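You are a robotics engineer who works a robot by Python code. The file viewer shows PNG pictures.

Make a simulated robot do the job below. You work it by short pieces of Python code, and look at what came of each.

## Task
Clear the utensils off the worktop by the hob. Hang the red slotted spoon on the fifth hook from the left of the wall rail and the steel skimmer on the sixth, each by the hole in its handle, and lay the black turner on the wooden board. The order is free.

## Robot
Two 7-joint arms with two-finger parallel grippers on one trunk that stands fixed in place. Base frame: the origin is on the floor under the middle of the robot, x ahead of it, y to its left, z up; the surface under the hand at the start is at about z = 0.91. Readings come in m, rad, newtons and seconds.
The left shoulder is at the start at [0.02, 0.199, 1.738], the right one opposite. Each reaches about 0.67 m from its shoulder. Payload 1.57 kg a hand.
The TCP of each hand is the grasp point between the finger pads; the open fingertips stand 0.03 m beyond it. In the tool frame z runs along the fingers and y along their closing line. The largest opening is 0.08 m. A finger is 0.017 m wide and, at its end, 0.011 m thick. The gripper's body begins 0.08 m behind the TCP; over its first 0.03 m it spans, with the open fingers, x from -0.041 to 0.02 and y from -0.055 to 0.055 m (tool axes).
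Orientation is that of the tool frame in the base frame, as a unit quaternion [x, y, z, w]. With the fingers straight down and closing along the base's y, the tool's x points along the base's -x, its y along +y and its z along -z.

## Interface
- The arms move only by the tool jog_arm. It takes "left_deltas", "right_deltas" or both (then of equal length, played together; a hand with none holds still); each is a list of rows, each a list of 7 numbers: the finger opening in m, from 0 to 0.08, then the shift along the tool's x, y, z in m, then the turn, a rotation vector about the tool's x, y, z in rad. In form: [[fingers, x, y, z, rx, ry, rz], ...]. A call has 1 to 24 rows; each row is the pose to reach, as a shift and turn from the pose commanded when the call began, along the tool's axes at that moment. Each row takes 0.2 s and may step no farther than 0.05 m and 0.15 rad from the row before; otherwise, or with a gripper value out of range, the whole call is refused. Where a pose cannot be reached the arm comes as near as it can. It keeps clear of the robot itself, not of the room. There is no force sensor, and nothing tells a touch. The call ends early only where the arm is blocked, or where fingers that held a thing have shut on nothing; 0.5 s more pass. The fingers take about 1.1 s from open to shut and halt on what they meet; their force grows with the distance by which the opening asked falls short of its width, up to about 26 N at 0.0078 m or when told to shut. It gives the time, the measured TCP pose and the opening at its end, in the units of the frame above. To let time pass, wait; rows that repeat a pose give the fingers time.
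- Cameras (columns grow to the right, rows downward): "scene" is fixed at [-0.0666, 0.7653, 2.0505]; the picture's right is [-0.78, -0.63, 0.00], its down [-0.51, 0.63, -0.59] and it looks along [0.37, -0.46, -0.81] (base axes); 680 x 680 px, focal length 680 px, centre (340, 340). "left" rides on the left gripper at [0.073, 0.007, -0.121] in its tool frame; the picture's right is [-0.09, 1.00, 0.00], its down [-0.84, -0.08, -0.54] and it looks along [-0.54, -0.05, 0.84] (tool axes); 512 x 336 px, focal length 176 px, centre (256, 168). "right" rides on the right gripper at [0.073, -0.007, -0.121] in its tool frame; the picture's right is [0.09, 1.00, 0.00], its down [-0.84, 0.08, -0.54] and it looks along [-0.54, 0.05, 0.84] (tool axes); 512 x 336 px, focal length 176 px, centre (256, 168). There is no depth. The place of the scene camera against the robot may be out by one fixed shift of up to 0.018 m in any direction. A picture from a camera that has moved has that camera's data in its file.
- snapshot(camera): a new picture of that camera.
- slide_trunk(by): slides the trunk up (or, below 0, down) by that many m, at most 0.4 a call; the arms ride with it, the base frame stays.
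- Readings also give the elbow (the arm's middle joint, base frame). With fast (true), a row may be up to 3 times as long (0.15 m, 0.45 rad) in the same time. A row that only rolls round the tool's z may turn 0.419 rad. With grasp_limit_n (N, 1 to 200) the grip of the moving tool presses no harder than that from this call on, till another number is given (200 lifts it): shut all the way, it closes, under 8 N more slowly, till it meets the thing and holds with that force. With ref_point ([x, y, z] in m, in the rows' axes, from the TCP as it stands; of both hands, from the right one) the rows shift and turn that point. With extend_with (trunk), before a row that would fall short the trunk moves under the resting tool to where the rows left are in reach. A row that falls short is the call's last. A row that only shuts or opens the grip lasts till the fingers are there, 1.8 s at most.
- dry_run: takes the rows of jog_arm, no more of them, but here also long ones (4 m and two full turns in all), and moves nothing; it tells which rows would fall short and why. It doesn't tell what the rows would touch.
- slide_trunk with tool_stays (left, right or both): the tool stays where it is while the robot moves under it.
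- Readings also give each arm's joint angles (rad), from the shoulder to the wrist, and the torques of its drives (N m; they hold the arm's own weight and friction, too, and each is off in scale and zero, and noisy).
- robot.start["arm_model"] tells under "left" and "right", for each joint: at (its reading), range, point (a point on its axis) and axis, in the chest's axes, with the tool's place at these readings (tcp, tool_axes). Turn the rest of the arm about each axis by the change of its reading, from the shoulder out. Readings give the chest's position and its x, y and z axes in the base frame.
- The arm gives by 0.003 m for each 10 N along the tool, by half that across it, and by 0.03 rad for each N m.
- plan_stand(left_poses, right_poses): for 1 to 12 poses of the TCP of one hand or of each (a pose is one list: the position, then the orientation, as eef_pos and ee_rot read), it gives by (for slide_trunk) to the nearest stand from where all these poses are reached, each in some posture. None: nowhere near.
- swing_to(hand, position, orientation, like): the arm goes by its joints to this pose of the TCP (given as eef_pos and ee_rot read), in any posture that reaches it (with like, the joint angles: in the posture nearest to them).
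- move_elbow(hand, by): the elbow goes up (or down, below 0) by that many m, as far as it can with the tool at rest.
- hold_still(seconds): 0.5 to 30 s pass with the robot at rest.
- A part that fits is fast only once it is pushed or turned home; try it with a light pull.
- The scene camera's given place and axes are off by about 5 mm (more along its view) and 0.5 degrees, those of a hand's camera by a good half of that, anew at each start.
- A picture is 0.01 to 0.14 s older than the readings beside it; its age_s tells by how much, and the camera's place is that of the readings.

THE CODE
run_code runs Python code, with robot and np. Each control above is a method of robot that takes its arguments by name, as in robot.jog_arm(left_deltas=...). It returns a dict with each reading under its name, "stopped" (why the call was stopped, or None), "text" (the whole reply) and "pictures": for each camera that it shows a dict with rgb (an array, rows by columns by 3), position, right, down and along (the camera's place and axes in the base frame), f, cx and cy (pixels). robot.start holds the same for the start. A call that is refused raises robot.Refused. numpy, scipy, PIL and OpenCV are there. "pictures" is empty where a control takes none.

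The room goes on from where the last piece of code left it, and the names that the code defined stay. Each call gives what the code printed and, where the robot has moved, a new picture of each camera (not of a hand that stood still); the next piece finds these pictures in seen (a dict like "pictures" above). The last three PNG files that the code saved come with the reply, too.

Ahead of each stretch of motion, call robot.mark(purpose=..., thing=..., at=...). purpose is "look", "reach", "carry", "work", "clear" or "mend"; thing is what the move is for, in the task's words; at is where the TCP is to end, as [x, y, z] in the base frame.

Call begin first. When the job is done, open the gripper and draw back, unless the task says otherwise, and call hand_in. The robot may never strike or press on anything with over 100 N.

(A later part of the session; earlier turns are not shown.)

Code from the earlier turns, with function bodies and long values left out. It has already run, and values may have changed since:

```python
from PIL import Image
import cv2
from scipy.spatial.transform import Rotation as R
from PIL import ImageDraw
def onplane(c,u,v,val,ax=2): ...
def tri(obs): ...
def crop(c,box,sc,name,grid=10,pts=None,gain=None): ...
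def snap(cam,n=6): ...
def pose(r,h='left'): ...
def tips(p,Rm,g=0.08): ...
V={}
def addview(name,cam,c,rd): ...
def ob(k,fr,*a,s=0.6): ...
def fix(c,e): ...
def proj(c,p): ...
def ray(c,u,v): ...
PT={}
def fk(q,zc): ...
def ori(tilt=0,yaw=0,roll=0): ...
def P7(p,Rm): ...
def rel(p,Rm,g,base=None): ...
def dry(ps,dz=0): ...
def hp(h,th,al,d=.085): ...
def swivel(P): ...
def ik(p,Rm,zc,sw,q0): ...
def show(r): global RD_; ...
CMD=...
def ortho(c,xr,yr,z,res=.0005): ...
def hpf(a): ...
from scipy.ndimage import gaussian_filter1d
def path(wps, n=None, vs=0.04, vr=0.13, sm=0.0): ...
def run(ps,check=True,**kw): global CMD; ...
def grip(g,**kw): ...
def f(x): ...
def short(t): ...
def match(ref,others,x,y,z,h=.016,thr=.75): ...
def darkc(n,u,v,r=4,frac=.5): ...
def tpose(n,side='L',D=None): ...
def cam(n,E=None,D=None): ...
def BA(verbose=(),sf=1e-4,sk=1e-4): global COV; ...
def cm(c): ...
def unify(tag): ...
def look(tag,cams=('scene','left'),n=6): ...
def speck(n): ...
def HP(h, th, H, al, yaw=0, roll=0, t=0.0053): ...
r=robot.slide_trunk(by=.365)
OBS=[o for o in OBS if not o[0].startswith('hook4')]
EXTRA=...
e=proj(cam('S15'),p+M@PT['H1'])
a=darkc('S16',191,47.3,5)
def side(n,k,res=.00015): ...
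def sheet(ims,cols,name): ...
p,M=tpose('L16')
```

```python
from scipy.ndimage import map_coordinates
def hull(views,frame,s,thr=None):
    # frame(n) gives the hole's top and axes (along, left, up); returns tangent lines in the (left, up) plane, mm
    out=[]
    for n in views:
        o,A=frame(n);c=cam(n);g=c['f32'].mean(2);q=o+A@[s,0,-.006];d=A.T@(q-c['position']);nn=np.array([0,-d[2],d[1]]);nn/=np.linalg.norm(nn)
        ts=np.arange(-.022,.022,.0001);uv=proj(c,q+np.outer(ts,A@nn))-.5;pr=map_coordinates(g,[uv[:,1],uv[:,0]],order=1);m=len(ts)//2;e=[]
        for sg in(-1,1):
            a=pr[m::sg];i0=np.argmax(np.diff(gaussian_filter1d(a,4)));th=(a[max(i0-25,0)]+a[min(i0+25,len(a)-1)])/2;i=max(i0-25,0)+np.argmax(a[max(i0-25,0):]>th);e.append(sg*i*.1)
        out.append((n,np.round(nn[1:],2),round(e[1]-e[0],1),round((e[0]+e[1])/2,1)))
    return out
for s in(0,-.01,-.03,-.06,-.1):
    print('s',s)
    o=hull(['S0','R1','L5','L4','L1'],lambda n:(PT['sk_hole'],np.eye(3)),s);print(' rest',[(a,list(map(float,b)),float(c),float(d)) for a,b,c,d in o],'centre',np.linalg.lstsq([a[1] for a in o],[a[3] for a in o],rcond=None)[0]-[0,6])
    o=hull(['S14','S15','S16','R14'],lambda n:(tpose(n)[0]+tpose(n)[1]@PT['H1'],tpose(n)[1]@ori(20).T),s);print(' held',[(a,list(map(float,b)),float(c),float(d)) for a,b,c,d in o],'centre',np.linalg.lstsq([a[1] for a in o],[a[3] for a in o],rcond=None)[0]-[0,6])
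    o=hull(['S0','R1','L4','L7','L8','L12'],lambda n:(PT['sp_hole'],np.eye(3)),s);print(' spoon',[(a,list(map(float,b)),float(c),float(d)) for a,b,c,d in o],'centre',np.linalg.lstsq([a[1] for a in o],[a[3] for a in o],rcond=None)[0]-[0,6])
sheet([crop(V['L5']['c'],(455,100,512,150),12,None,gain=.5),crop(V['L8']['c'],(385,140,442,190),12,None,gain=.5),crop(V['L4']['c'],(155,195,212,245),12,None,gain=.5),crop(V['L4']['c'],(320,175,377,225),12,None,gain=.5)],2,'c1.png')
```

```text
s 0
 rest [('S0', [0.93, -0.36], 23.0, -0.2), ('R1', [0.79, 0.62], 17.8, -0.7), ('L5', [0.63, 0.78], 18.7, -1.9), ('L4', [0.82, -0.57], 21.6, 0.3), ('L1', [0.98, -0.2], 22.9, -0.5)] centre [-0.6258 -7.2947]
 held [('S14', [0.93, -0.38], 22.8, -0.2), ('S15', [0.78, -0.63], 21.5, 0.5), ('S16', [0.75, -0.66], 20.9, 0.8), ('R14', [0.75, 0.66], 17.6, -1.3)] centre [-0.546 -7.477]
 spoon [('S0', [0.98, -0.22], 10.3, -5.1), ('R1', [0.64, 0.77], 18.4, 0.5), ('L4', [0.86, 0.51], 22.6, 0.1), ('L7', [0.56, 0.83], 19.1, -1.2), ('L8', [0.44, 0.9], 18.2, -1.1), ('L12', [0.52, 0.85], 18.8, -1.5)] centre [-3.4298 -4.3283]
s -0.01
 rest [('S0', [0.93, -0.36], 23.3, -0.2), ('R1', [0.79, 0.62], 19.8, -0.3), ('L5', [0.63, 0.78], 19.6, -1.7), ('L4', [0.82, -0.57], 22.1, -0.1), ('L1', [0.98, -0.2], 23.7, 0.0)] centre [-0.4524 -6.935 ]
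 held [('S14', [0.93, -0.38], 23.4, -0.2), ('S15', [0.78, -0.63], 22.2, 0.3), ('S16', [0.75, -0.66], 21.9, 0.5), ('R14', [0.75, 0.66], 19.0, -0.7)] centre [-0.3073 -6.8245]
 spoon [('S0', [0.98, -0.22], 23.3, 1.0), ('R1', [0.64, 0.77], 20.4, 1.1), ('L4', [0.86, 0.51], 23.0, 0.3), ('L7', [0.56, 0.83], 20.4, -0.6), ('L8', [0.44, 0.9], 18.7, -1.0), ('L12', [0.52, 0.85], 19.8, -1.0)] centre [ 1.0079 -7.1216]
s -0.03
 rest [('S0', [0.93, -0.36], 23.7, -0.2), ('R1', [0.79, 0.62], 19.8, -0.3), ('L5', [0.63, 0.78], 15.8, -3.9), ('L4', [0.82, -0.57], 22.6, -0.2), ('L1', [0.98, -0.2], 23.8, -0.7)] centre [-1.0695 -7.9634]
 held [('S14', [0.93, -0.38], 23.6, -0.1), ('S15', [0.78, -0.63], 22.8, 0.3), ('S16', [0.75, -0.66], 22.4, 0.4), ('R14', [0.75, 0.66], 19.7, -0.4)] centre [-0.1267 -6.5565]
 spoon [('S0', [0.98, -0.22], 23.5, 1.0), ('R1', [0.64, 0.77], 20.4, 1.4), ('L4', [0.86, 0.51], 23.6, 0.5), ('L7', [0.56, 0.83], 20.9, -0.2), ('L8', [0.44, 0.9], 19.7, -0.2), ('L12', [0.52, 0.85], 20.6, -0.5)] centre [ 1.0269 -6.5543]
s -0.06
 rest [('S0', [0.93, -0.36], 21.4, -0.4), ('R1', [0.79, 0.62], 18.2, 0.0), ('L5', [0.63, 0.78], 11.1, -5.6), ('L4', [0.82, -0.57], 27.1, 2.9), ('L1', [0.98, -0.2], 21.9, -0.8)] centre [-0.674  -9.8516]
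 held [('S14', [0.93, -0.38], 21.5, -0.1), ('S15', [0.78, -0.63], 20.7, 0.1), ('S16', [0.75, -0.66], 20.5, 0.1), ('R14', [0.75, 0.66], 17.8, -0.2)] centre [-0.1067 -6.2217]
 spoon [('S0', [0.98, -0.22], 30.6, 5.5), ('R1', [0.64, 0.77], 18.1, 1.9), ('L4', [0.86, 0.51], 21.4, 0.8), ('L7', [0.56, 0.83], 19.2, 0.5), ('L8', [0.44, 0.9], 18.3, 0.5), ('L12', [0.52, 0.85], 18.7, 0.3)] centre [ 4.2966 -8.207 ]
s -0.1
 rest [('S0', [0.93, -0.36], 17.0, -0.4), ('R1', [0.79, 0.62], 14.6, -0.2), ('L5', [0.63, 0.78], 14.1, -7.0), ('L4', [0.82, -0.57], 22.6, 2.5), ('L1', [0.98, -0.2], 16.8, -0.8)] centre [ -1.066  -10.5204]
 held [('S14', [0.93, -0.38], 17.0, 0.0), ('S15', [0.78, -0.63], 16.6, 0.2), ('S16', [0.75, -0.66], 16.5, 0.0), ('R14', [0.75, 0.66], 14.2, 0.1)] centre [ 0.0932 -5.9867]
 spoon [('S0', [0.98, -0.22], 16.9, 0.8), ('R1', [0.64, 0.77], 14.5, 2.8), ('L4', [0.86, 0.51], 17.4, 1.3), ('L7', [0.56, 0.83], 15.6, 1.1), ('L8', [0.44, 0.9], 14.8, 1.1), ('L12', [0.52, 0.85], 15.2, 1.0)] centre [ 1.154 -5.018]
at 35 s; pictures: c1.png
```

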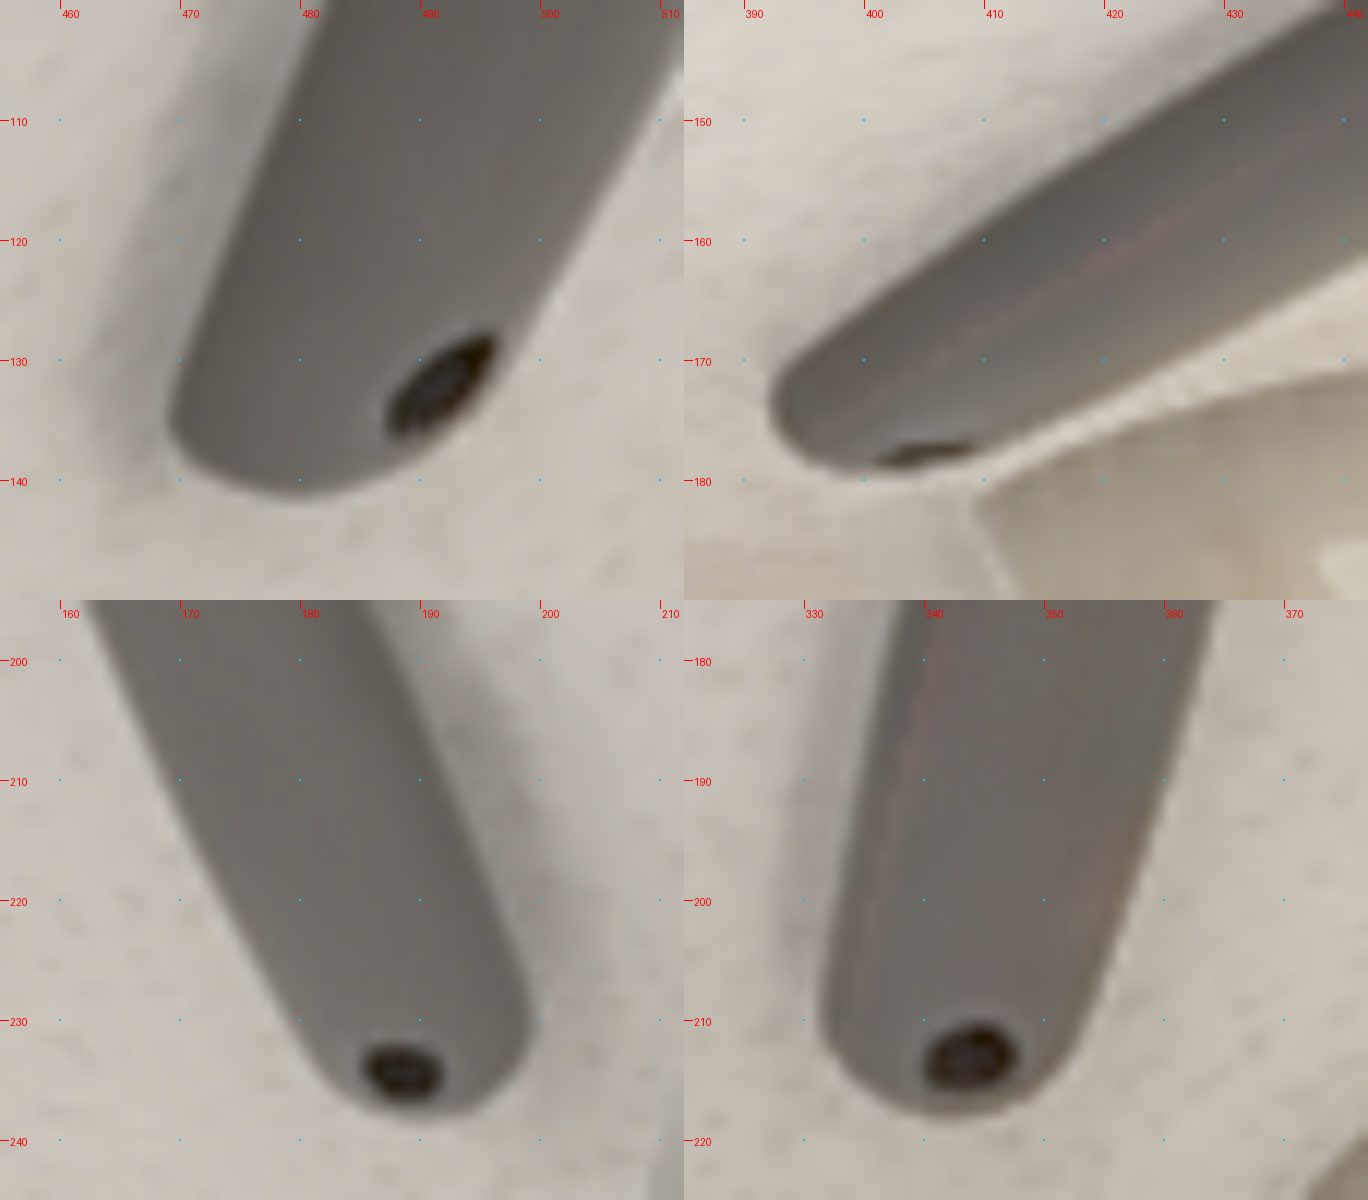

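```python
a=np.radians(np.linspace(4.5,90,30));C=np.array([9.2,-9.3]);Rb=8.5
arc=C+Rb*np.c_[-np.cos(a),-np.sin(a)]
wire=np.r_[np.linspace([0,0],arc[0],25),arc,np.linspace(arc[-1],[20.5,-17.8],25),np.array([20.5,-9.3])+Rb*np.c_[np.sin(a),-np.cos(a)]]
def clear(b,th,D=8.7,T=13):
    t=np.radians(th);u=np.array([np.cos(t),np.sin(t)]);n=np.array([-u[1],u[0]]);q=wire-b;U,N=np.abs(q@u),np.abs(q@n)
    m=U<9;U,N=U[m],N[m]
    return (np.where(N<T/2,D/2-U,np.hypot(np.maximum(D/2-U,0),N-T/2))).min()-1.5
BP={}
for th in (6,15,25,35,45,55,65,75,82,88):
    t=np.radians(th);rs=np.arange(6,9.5,.05);cl=[clear(C-r*np.array([np.cos(t),np.sin(t)]),th) for r in rs];r=rs[np.argmax(cl)]
    BP[th]=C-r*np.array([np.cos(t),np.sin(t)]);print(th,round(r,2),BP[th],round(max(cl),2))
AL=20;ROLL=3;BOFF=np.array([0,-.0004,-.0069]);HK='k6';HN='H1'
def Bt(): return PT[HN]+ori(AL).T@BOFF
def BPose(d,th,off):
    Rm=R.from_euler('y',-th,degrees=True).as_matrix()@ori(AL,0,ROLL)
    return PT[HK]+np.array(d)*1e-3-off-Rm@Bt(),Rm,0.0
def state(tag):
    p,M=tpose('L%s'%tag);pc,Mc=V['L%s'%tag]['cmd'];b=p+M@Bt();off=b-(pc+Mc@Bt())
    print('bore rel. tip mm',np.round((b-PT[HK])*1e3,2),'off',np.round(off*1e3,2));return off
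OFF=state(16)
def track(n,ref,k,h=.008):
    # where the hook's tip is in view n, by matching the whole hook from view ref in its own plane
    def im(v,m):
        c=cam(v);t=PT[k];res=.0003;Z,X=np.meshgrid(np.arange(-.026,.02,res)[:153].tolist(),np.arange(-.008,.038,res)[:153].tolist(),indexing='ij')
        uv=proj(c,np.stack([X+t[0],X*0+t[1],Z+t[2]],-1))-.5+m;g=c['f32'].mean(2).astype(np.float32);g=cv2.GaussianBlur(g,(0,0),.6)-cv2.GaussianBlur(g,(0,0),3)
        return map_coordinates(g,[uv[...,1],uv[...,0]],order=3).ravel()
    from scipy.optimize import minimize
    T=im(ref,np.zeros(2));so=minimize(lambda m:-np.corrcoef(T,im(n,m))[0,1],[0,0],method='Nelder-Mead',options=dict(initial_simplex=[[0,0],[.6,0],[0,.6]],xatol=.02,fatol=1e-4))
    return proj(cam(n),PT[k])+so.x,-so.fun,so.x
def hooks(tag,ref,ks):
    for k in ks:
        uv,sc,m=track('L%s'%tag,ref,k);print(k,uv,round(sc,2),m)
        if sc>.7: ob(k,'W','L%s'%tag,*uv,s=.3)
tgt=BPose([-1.0,0,11.5],7,OFF);print('wrist',tgt[0]-.21*tgt[1][:,2])
run(path([BPose([-8,0,14.5],7,OFF),tgt],n=4,sm=.1))
look(17,n=10)
hooks(17,'L16',['k2','k3','k4'])
p,M=tpose('S17');e=proj(cam('S17'),p+M@PT['H1']);a=darkc('S17',*e,5);print(e,a)
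ob('H1','L','S17',*a,s=.25);ob('H1','L','L17',265.2,225.4,s=.4)
BA(['H1','k6']);OFF=state(17)
crop(V['L17']['c'],(230,170,512,260),6,'c1.png',gain=.8,pts=[proj(cam('L17'),PT['k%d'%i]) for i in range(2,7)]);crop(V['S17']['c'],(150,20,220,85),16,'c2.png',gain=.7,grid=5,pts=[proj(cam('S17'),PT['k6']+[-.08*z,0,z]) for z in(0,.018)])
```

```text
6 6.0 [ 3.2329 -9.9272] 0.3
15 6.0 [  3.4044 -10.8529] 0.3
25 6.05 [  3.7168 -11.8568] 0.4
35 6.25 [  4.0803 -12.8849] 0.59
45 6.55 [  4.5685 -13.9315] 0.86
55 6.35 [  5.5578 -14.5016] 0.7
65 6.1 [  6.622  -14.8285] 0.45
75 6.0 [  7.6471 -15.0956] 0.33
82 6.0 [  8.365  -15.2416] 0.3
88 6.0 [  8.9906 -15.2963] 0.3
bore rel. tip mm [-21.08  -2.46  14.2 ] off [ 0.76 -2.45 -0.2 ]
wrist [0.3347 0.2411 1.7412]
stop: None t 35.8 p [0.43   0.2487 1.554 ] tilt 26.9 gap 0.0083 q [1.042, 0.798, -0.672, 1.845, 0.93, -1.808, 0.644] tau [7.85, 2.73, 4.3, 1.34, -0.43, 0.51, -0.03] chest 1.7027 elb [0.184, 0.3598, 1.6331]
   err mm [ 0.  -2.7 -0.4] deg [ 0.17  0.16 -0.2 ]
k2 [493.4917 186.4265] 0.95 [ 0.2965 -0.7595]
k3 [435.2798 193.7913] 0.92 [ 0.2045 -0.4699]
k4 [377.5846 200.8491] 0.88 [-0.0128 -0.498 ]
[179.8109  44.6979] (179.56445057337785, 44.118594861373204)
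scene [ 0.0028 -0.0036  0.0019 -0.0015  0.0014 -0.0051 -0.      0.    ] +- [0.0014 0.0015 0.0012 0.0013 0.0013 0.0012 0.0001 0.0001]
left [ 0.0001 -0.0014  0.0015  0.0017  0.0049  0.0025  0.     -0.    ] +- [0.0002 0.0005 0.0006 0.0012 0.0012 0.001  0.0001 0.0001]
right [ 0.0006 -0.0023  0.002  -0.0059 -0.0012  0.0018 -0.     -0.    ] +- [0.0002 0.0005 0.0006 0.0017 0.0014 0.0017 0.0001 0.0001]
H1 [-0.1713 -0.0004  0.0809] sd [0.6 0.4 0.8] S13(-0.2,-0.2) S14(0.0,0.7) L13(-0.0,-0.0) L14(-0.0,-0.0) S15(0.0,-0.1) L15(-0.0,-0.0) S16(-0.0,-0.1) L16(-0.0,-0.0) S17(0.0,0.0) L17(-0.0,-0.0)
k6 [0.622  0.2493 1.5413] sd [0.9 0.8 0.8] S0(0.1,0.1)
chi2 84.26293850720711 396
bore rel. tip mm [-0.99 -0.67 11.7 ] off [ 0.71 -3.19 -0.17]
at 36 s; pictures: scene, left, c1.png, c2.png
```

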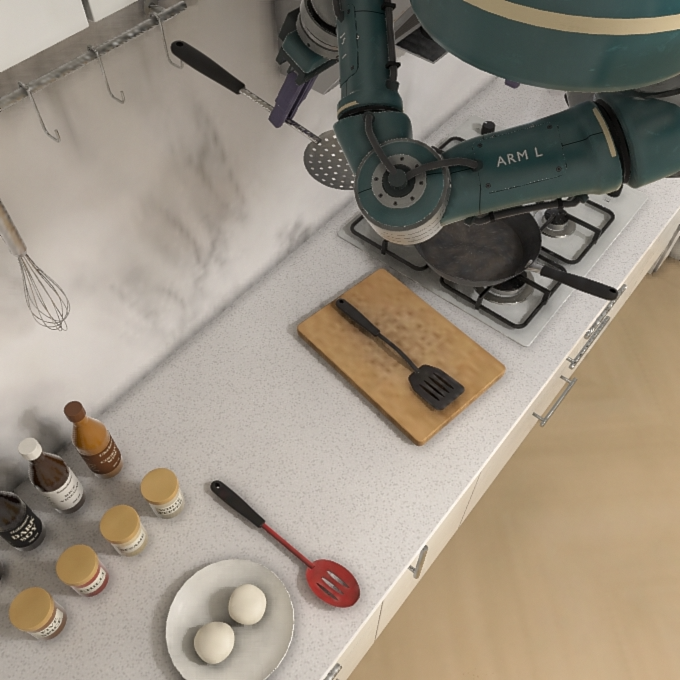

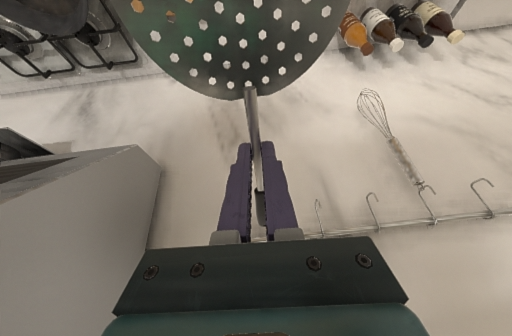

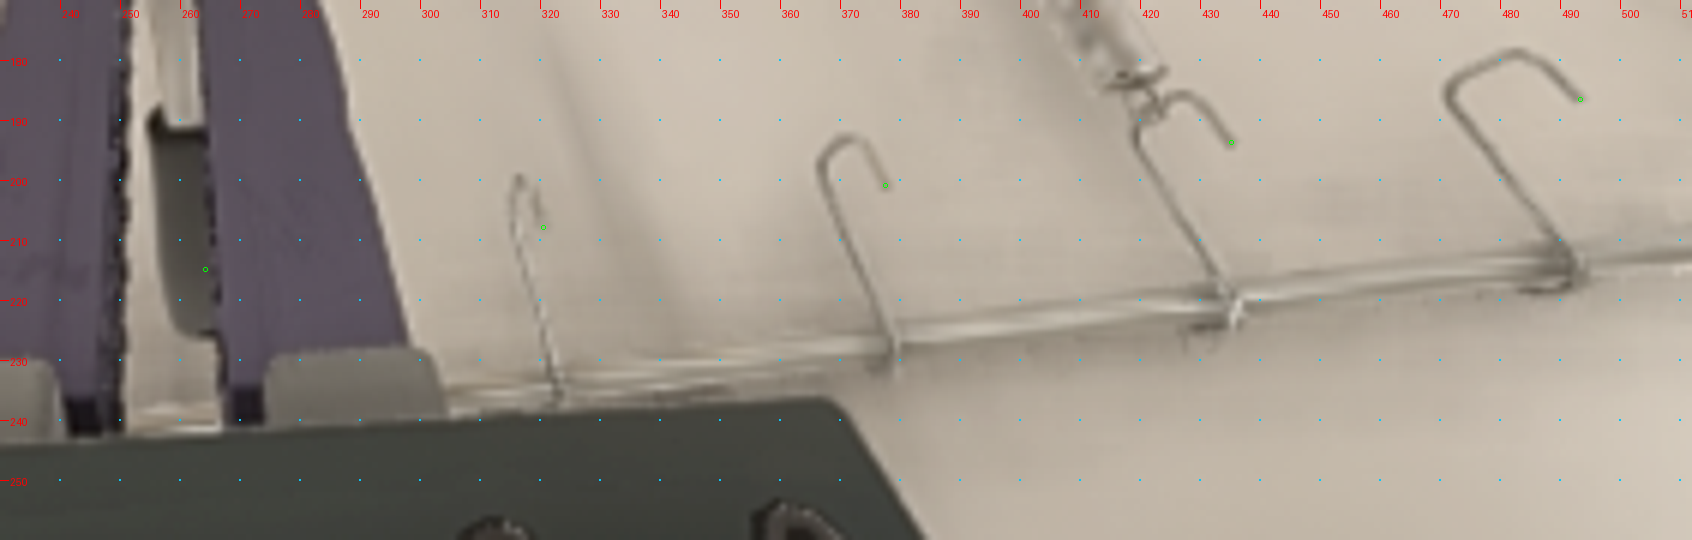

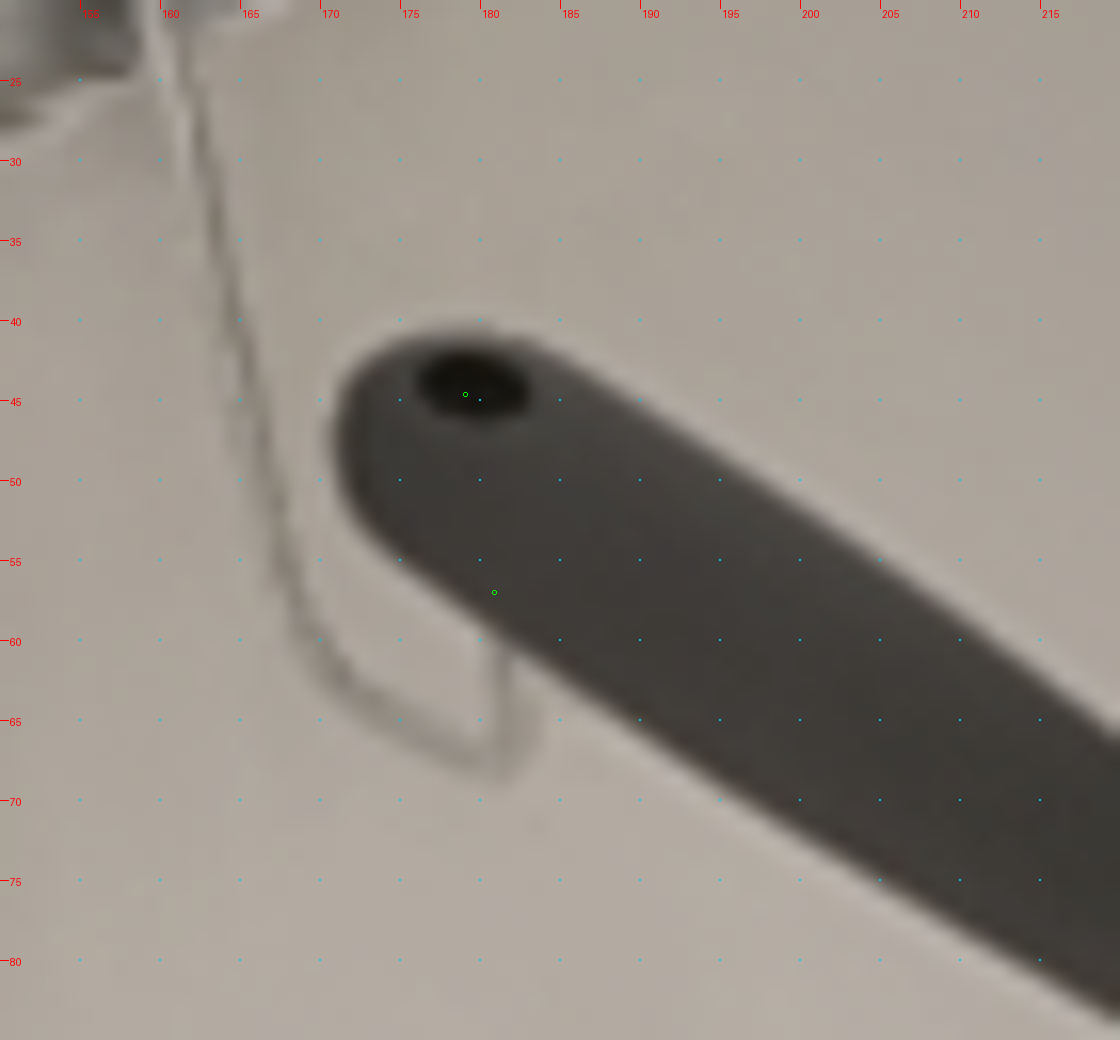

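```python
for th in (7,15,25,35,45,55,65,75,82,88):
    G=[(clear(np.array([x,z]),th),x,z) for x in np.arange(-1,15,.25) for z in np.arange(-19,-3,.25)];G=np.array(G);b=G[G[:,0].argmax()];ok=G[G[:,0]>.3]
    print(th,b,'free x',ok[:,1].min(),ok[:,1].max(),'z',ok[:,2].min(),ok[:,2].max())
run([BPose([-.7,0,9],7,OFF),BPose([-.45,0,6],7,OFF),BPose([-.15,0,2.5],7,OFF),BPose([.2,0,-1],7,OFF),BPose([.6,0,-4],7,OFF)])
look(18,n=10)
hooks(18,'L16',['k2','k3','k4'])
BA(['H1','k6']);state(18)
p,M=tpose('S18');e=proj(cam('S18'),p+M@PT['H1'])
sheet([crop(V[n]['c'],(245,180,285,240),15,None,gain=.6,grid=5) for n in('L17','L18')],2,'c1.png');crop(V['S18']['c'],(150,20,220,85),16,'c2.png',gain=.7,grid=5,pts=[e])
```

```text
7 [ 5.4058 14.5    -3.25  ] free x -1.0 14.75 z -10.0 -3.25
15 [ 4.7472 14.25   -3.25  ] free x -1.0 14.75 z -10.75 -3.25
25 [ 4.0475 14.25   -3.25  ] free x -1.0 14.75 z -11.75 -3.25
35 [ 3.7227 14.25   -3.25  ] free x 2.25 14.75 z -13.0 -3.25
45 [ 3.6908 14.75   -3.25  ] free x 3.75 14.75 z -14.25 -3.25
55 [ 3.5797 14.75   -3.25  ] free x 5.25 14.75 z -15.75 -3.25
65 [ 3.706 14.75  -3.75 ] free x 6.5 14.75 z -17.0 -3.25
75 [ 4.2823 14.75   -3.5   ] free x 7.75 14.75 z -18.5 -3.25
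82 [ 4.9525 14.75   -3.25  ] free x 8.5 14.75 z -19.0 -3.25
88 [ 5.4146 14.75   -3.5   ] free x 9.0 14.75 z -19.0 -3.25
stop: None t 37.0 p [0.4317 0.2507 1.5381] tilt 27.0 gap 0.0083 q [0.998, 0.805, -0.681, 1.841, 0.906, -1.763, 0.641] tau [8.08, 2.0, 4.04, 0.84, -0.41, 0.48, -0.08] chest 1.7027 elb [0.1813, 0.3607, 1.6231]
   err mm [ 0.1 -1.3 -0.6] deg [ 0.28  0.05 -0.17]
k2 [500.7749 194.4657] 0.96 [ 0.906  -0.1193]
k3 [440.7758 201.9631] 0.89 [ 0.7368 -0.0024]
k4 [381.2371 209.2709] 0.93 [ 0.3933 -0.0522]
scene [ 0.0028 -0.0035  0.002  -0.0015  0.0014 -0.005  -0.      0.    ] +- [0.0014 0.0015 0.0012 0.0013 0.0013 0.0012 0.0001 0.0001]
left [ 0.0001 -0.0014  0.0015  0.0017  0.0048  0.0026  0.     -0.    ] +- [0.0002 0.0005 0.0006 0.0012 0.0012 0.001  0.0001 0.0001]
right [ 0.0006 -0.0023  0.0021 -0.006  -0.0012  0.0017 -0.     -0.    ] +- [0.0002 0.0005 0.0006 0.0017 0.0014 0.0017 0.0001 0.0001]
H1 [-0.1713 -0.0005  0.0809] sd [0.6 0.4 0.8] S13(-0.2,-0.2) S14(0.0,0.7) L13(-0.0,-0.0) L14(-0.0,-0.0) S15(0.0,-0.2) L15(-0.0,-0.0) S16(-0.0,-0.1) L16(-0.0,-0.0) S17(0.0,0.0) L17(-0.0,-0.0)
k6 [0.6218 0.2493 1.5414] sd [0.9 0.8 0.8] S0(0.1,0.1)
chi2 84.99027635536794 402
bore rel. tip mm [ 0.63  1.04 -3.98] off [ 0.65 -2.09 -0.12]
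at 37 s; pictures: scene, left, c1.png, c2.png
```

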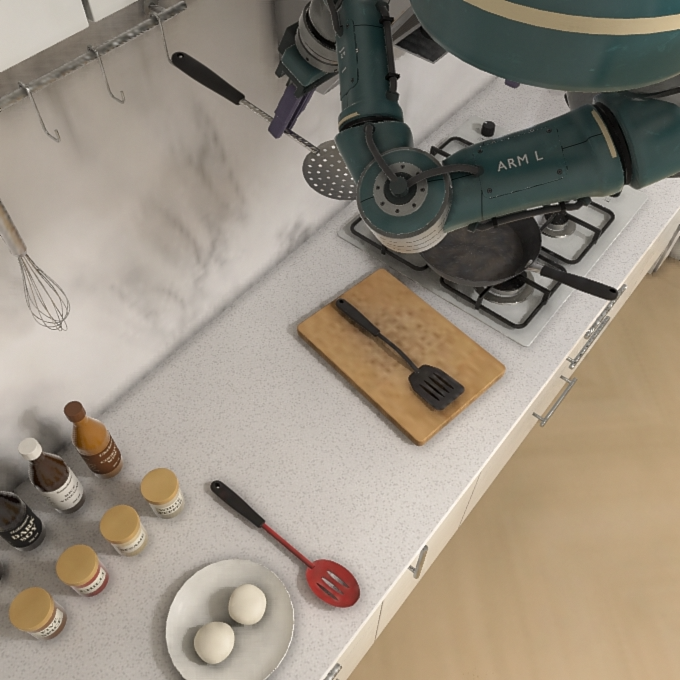

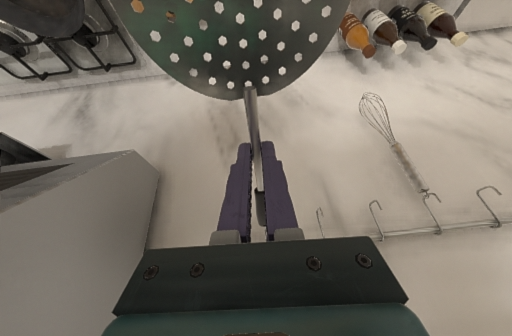

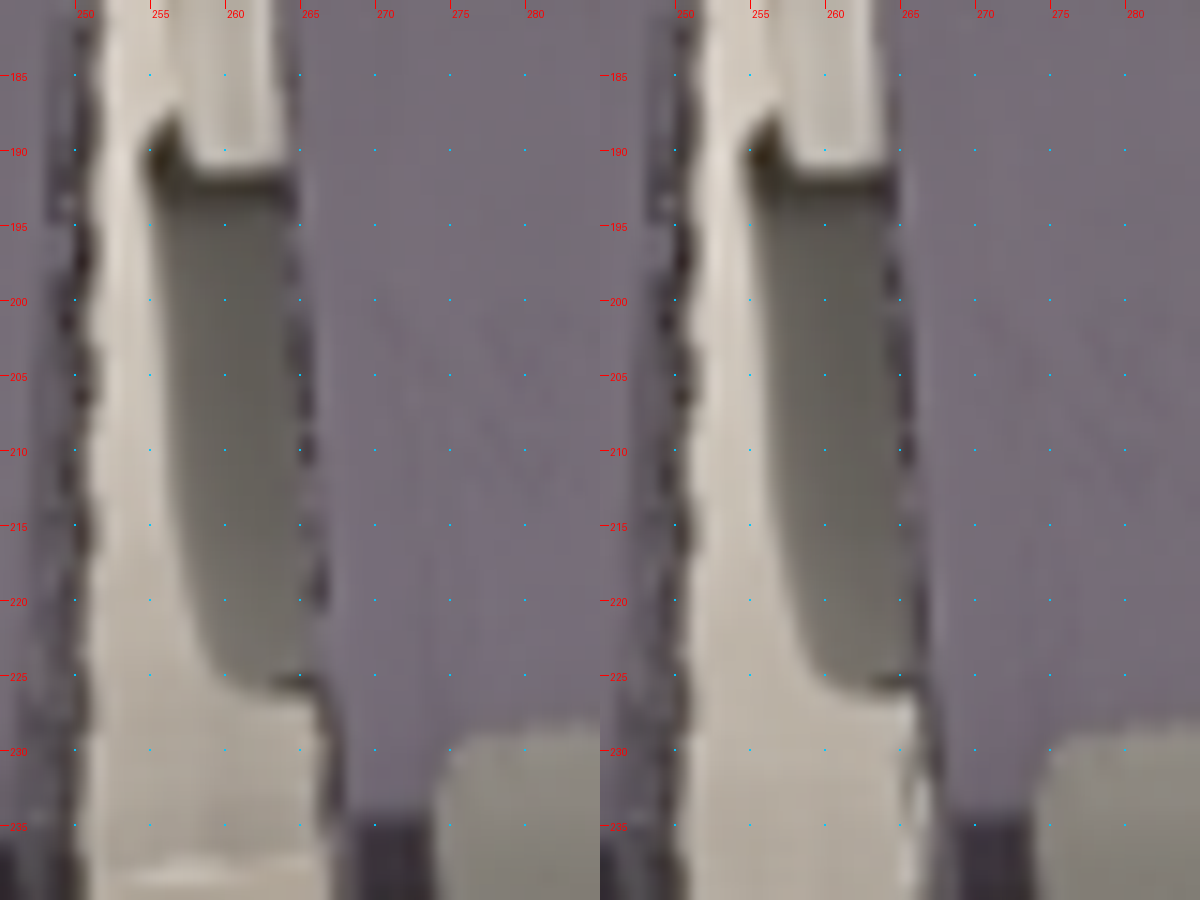

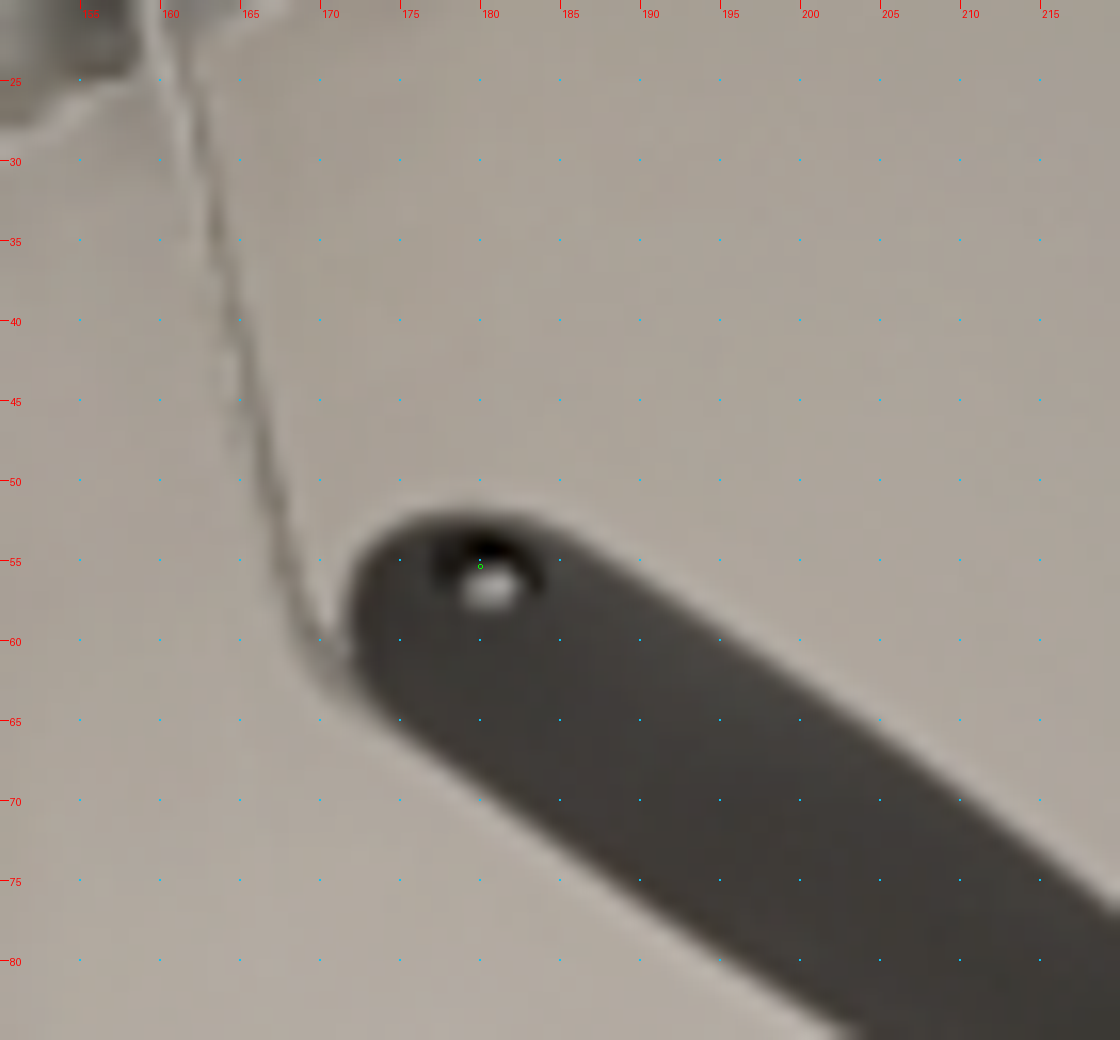

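```python
def threaded(b,th):
    t=np.radians(th);u=np.array([np.cos(t),np.sin(t)]);n=np.array([-u[1],u[0]]);q=wire-b
    return ((np.abs(q@u)<4.3)&(np.abs(q@n)<.6)).any()
for th in (7,15,25,35,45,55,65,75,82,88):
    G=np.array([(clear(np.array([x,z]),th),x,z) for x in np.arange(-3,17,.2) for z in np.arange(-21,0,.2) if threaded(np.array([x,z]),th)]);b=G[G[:,0].argmax()];ok=G[G[:,0]>0]
    print(th,b,'centroid',np.average(ok[:,1:],0,ok[:,0]),'free x',ok[:,1].min().round(1),ok[:,1].max().round(1),'z',ok[:,2].min().round(1),ok[:,2].max().round(1))
for t in (16,17,18): print(t,V['L%d'%t]['raw'][0]-V['L%d'%t]['cmd'][0],V['L%d'%t]['raw'][2]-V['L%d'%t]['cmd'][0],tpose('L%d'%t)[0]-V['L%d'%t]['cmd'][0])
```

```text
7 [ 2.6398  0.     -1.6   ] centroid [ 0.3822 -4.2441] free x -2.8 3.6 z -10.2 -0.2
15 [ 2.1669 -0.6    -0.4   ] centroid [ 0.3594 -5.0401] free x -2.8 3.8 z -11.0 -0.2
25 [ 1.5007 -1.2    -0.6   ] centroid [ 0.5553 -6.1052] free x -2.6 4.2 z -12.2 -0.2
35 [  1.0443   3.2    -12.4   ] centroid [ 1.8947 -9.3743] free x -2.6 5.0 z -13.4 -0.2
45 [  0.9269   4.4    -13.8   ] centroid [  4.4801 -13.6858] free x -2.4 6.4 z -14.6 -1.6
55 [  0.9367   6.     -15.2   ] centroid [  6.1906 -15.1243] free x 4.8 8.8 z -16.0 -13.2
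65 [  1.2823   7.6    -16.2   ] centroid [  8.3586 -16.3221] free x 6.2 13.2 z -17.4 -14.2
75 [  1.7266   9.4    -17.    ] centroid [ 11.195  -17.1911] free x 7.4 16.8 z -18.8 -14.8
82 [  2.1101  11.8    -17.6   ] centroid [ 12.7086 -17.4646] free x 8.2 16.8 z -19.6 -15.0
88 [  2.6232  14.     -17.8   ] centroid [ 13.6782 -17.5167] free x 8.8 16.8 z -20.4 -15.0
16 [ 0.0007 -0.0021 -0.0008] [ 0.0011 -0.0016  0.0001] [ 0.0006 -0.0016 -0.0006]
17 [ 0.     -0.0027 -0.0004] [ 0.0008 -0.002  -0.0001] [ 0.0006 -0.0023  0.0001]
18 [ 0.0001 -0.0013 -0.0006] [ 0.0007 -0.0007  0.0007] [ 0.0007 -0.0012  0.    ]
at 37 s; pictures: none, as the robot has not moved
```

```python
TT=np.array([[7,.6,-4],[15,.9,-7],[25,1.8,-10],[35,3.1,-12.3],[45,4.5,-13.8],[55,6.1,-15.15],[60,7.1,-15.8],[65,8.2,-16.3],[75,10.5,-17.1],[82,12.3,-17.6],[90,14,-18.5]])
def along(th): return [np.interp(th,TT[:,0],TT[:,1]),0,np.interp(th,TT[:,0],TT[:,2])]
def sweep(a,b,n,off0,off1=None):
    off1=off0 if off1 is None else off1
    w=np.ones(n);w[0]=w[-1]=.4;w[1]=w[-2]=.75;t=np.cumsum(w)/w.sum()
    return [BPose(along(a+(b-a)*s),a+(b-a)*s,off0+(off1-off0)*min(1,3*s)) for s in t]
OFF=state(18)
run(sweep(7,58,16,OFF))
look(19,n=8)
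hooks(19,'L16',['k2','k3','k4'])
BA(['k6']);state(19)
p,M=tpose('S19');e=proj(cam('S19'),p+M@PT['H1'])
sheet([crop(V[n]['c'],(245,180,285,240),15,None,gain=.6,grid=5) for n in('L18','L19')],2,'c1.png');crop(V['S19']['c'],(150,30,220,95),16,'c2.png',gain=.7,grid=5,pts=[e])
```

```text
bore rel. tip mm [ 0.63  1.04 -3.98] off [ 0.65 -2.09 -0.12]
stop: None t 40.6 p [0.5063 0.2491 1.38  ] tilt 78.2 gap 0.0083 q [0.22, 0.375, -0.38, 1.285, -1.058, -0.279, 1.52] tau [7.27, 2.14, 2.36, 3.89, -0.23, -0.1, -0.08] chest 1.704 elb [0.0943, 0.2784, 1.4877]
   err mm [-0.9 -1.9  1.2] deg [-0.01 -0.14  0.06]
k2 [498.6596 204.1919] 0.35 [0.1599 2.0068]
k3 [440.1245 211.0577] 0.61 [0.7198 1.9041]
k4 [381.1148 217.5386] 0.62 [0.3079 1.4367]
scene [ 0.0028 -0.0035  0.002  -0.0015  0.0014 -0.005  -0.      0.    ] +- [0.0014 0.0015 0.0012 0.0013 0.0013 0.0012 0.0001 0.0001]
left [ 0.0001 -0.0014  0.0015  0.0017  0.0048  0.0026  0.     -0.    ] +- [0.0002 0.0005 0.0006 0.0012 0.0012 0.001  0.0001 0.0001]
right [ 0.0006 -0.0023  0.0021 -0.006  -0.0012  0.0017 -0.     -0.    ] +- [0.0002 0.0005 0.0006 0.0017 0.0014 0.0017 0.0001 0.0001]
k6 [0.6218 0.2493 1.5414] sd [0.9 0.8 0.8] S0(0.1,0.1)
chi2 84.99030538544639 402
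bore rel. tip mm [  4.89   0.99 -13.73] off [-1.16 -1.1   1.69]
at 41 s; pictures: scene, left, c1.png, c2.png
```

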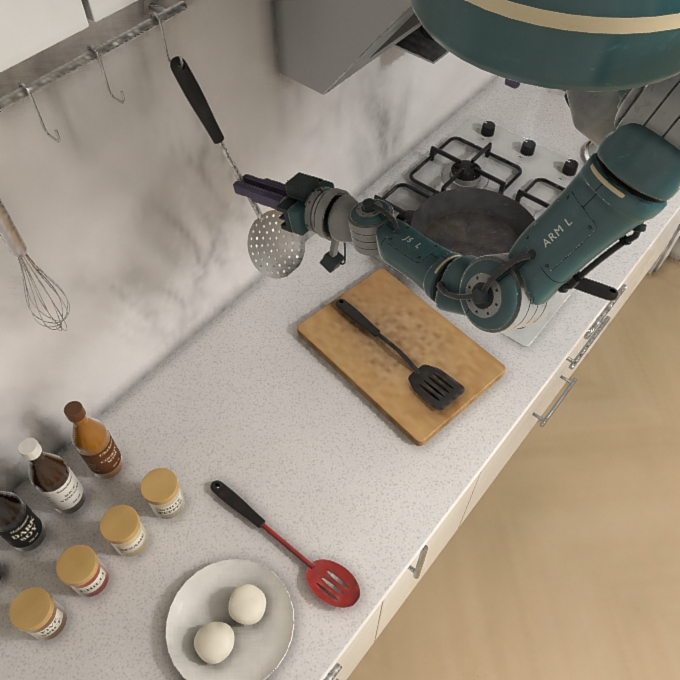

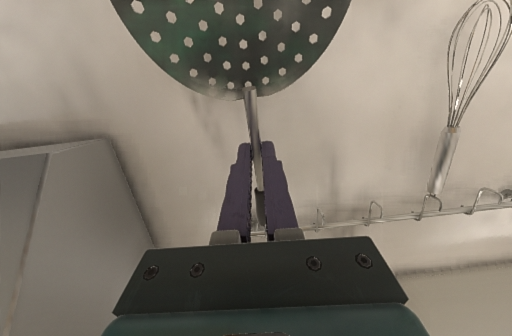

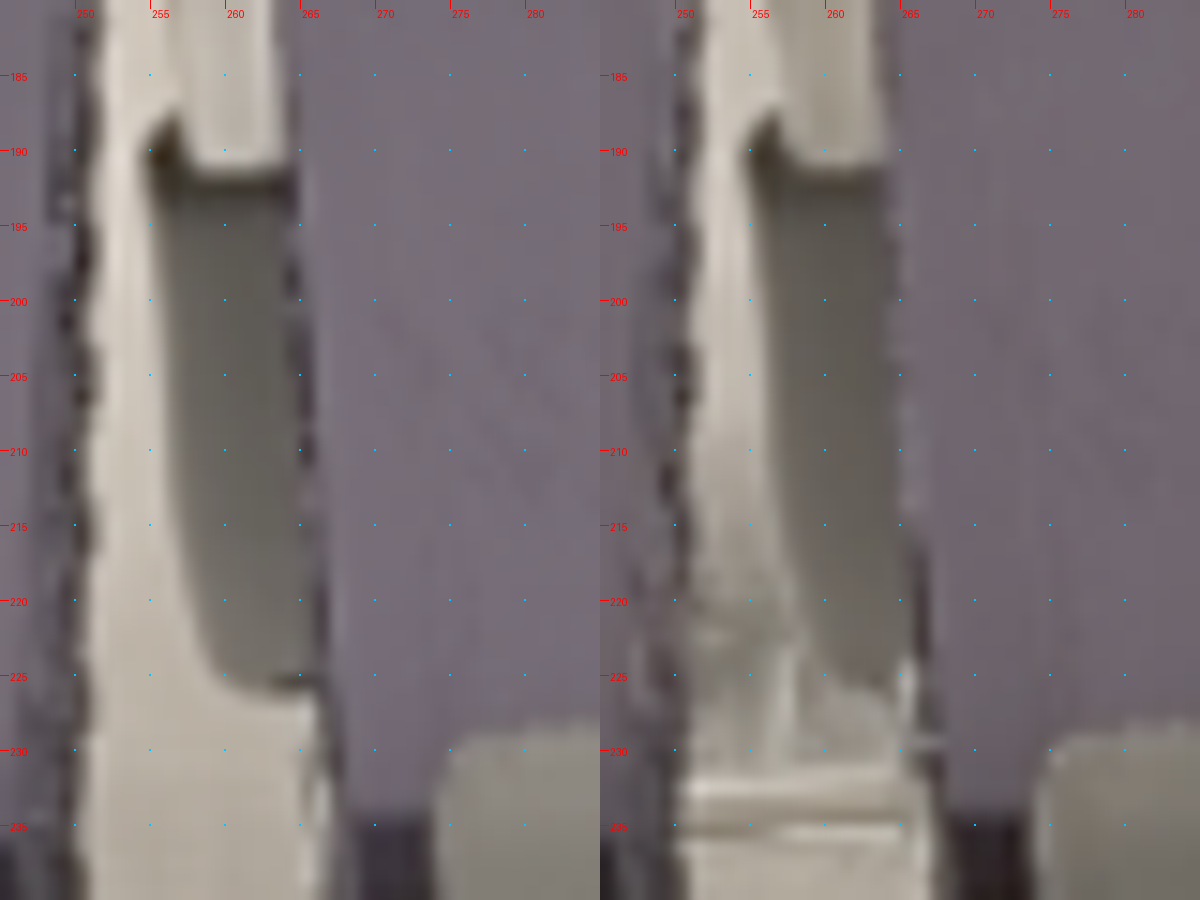

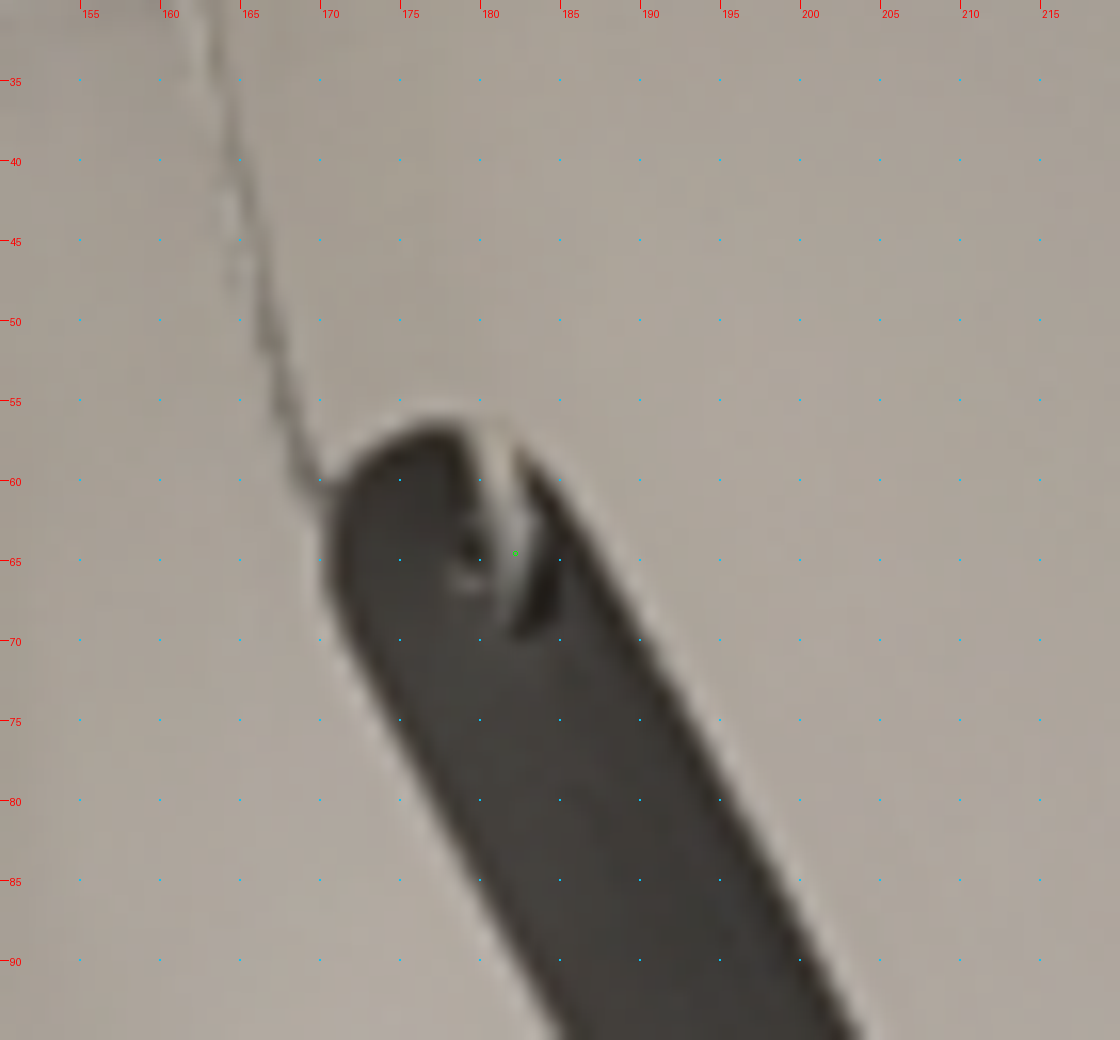

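```python
print('cabinet underside',onplane(cam('L19'),450,268,.70,0))
for dz in (.15,.17,.19,.21):
    print(dz,short(dry([(CMD[0],CMD[1])]+[p[:2] for p in sweep(58,90,10,OFF)],dz)))
r=robot.slide_trunk(by=-.2,tool_stays='left');show(r);print(pose(r)[0]-CMD[0])
look(20,n=8);state(20)
p,M=tpose('S20');e=proj(cam('S20'),p+M@PT['H1'])
sheet([crop(V[n]['c'],(245,180,285,240),15,None,gain=.6,grid=5) for n in('L19','L20')],2,'c1.png');crop(V['S20']['c'],(150,30,220,95),16,'c2.png',gain=.7,grid=5,pts=[e])
```

```text
cabinet underside [0.7    0.7217 1.8024]
0.15 row 10, 11 (row 10: the arm is stretched; short by 0.011 m and 0.052 rad
0.17 row 10, 11 (row 10: the arm is stretched; short by 0.005 m and 0.017 rad
0.19 row 11 (row 11: the arm is stretched; short by 0.003 m and 0.017 rad
0.21 every row is in reach
stop: None t 44.0 p [0.5065 0.2492 1.3799] tilt 77.8 gap 0.0083 q [0.572, 0.853, -0.621, 1.983, -0.007, -0.937, 0.99] tau [7.76, 3.2, 5.65, 2.32, -1.22, 0.8, 0.0] chest 1.5017 elb [0.1285, 0.3693, 1.3759]
[-0.0007 -0.0018  0.0011]
bore rel. tip mm [  5.82   0.99 -14.51] off [-0.23 -1.1   0.91]
at 44 s; pictures: scene, right, c1.png, c2.png
```

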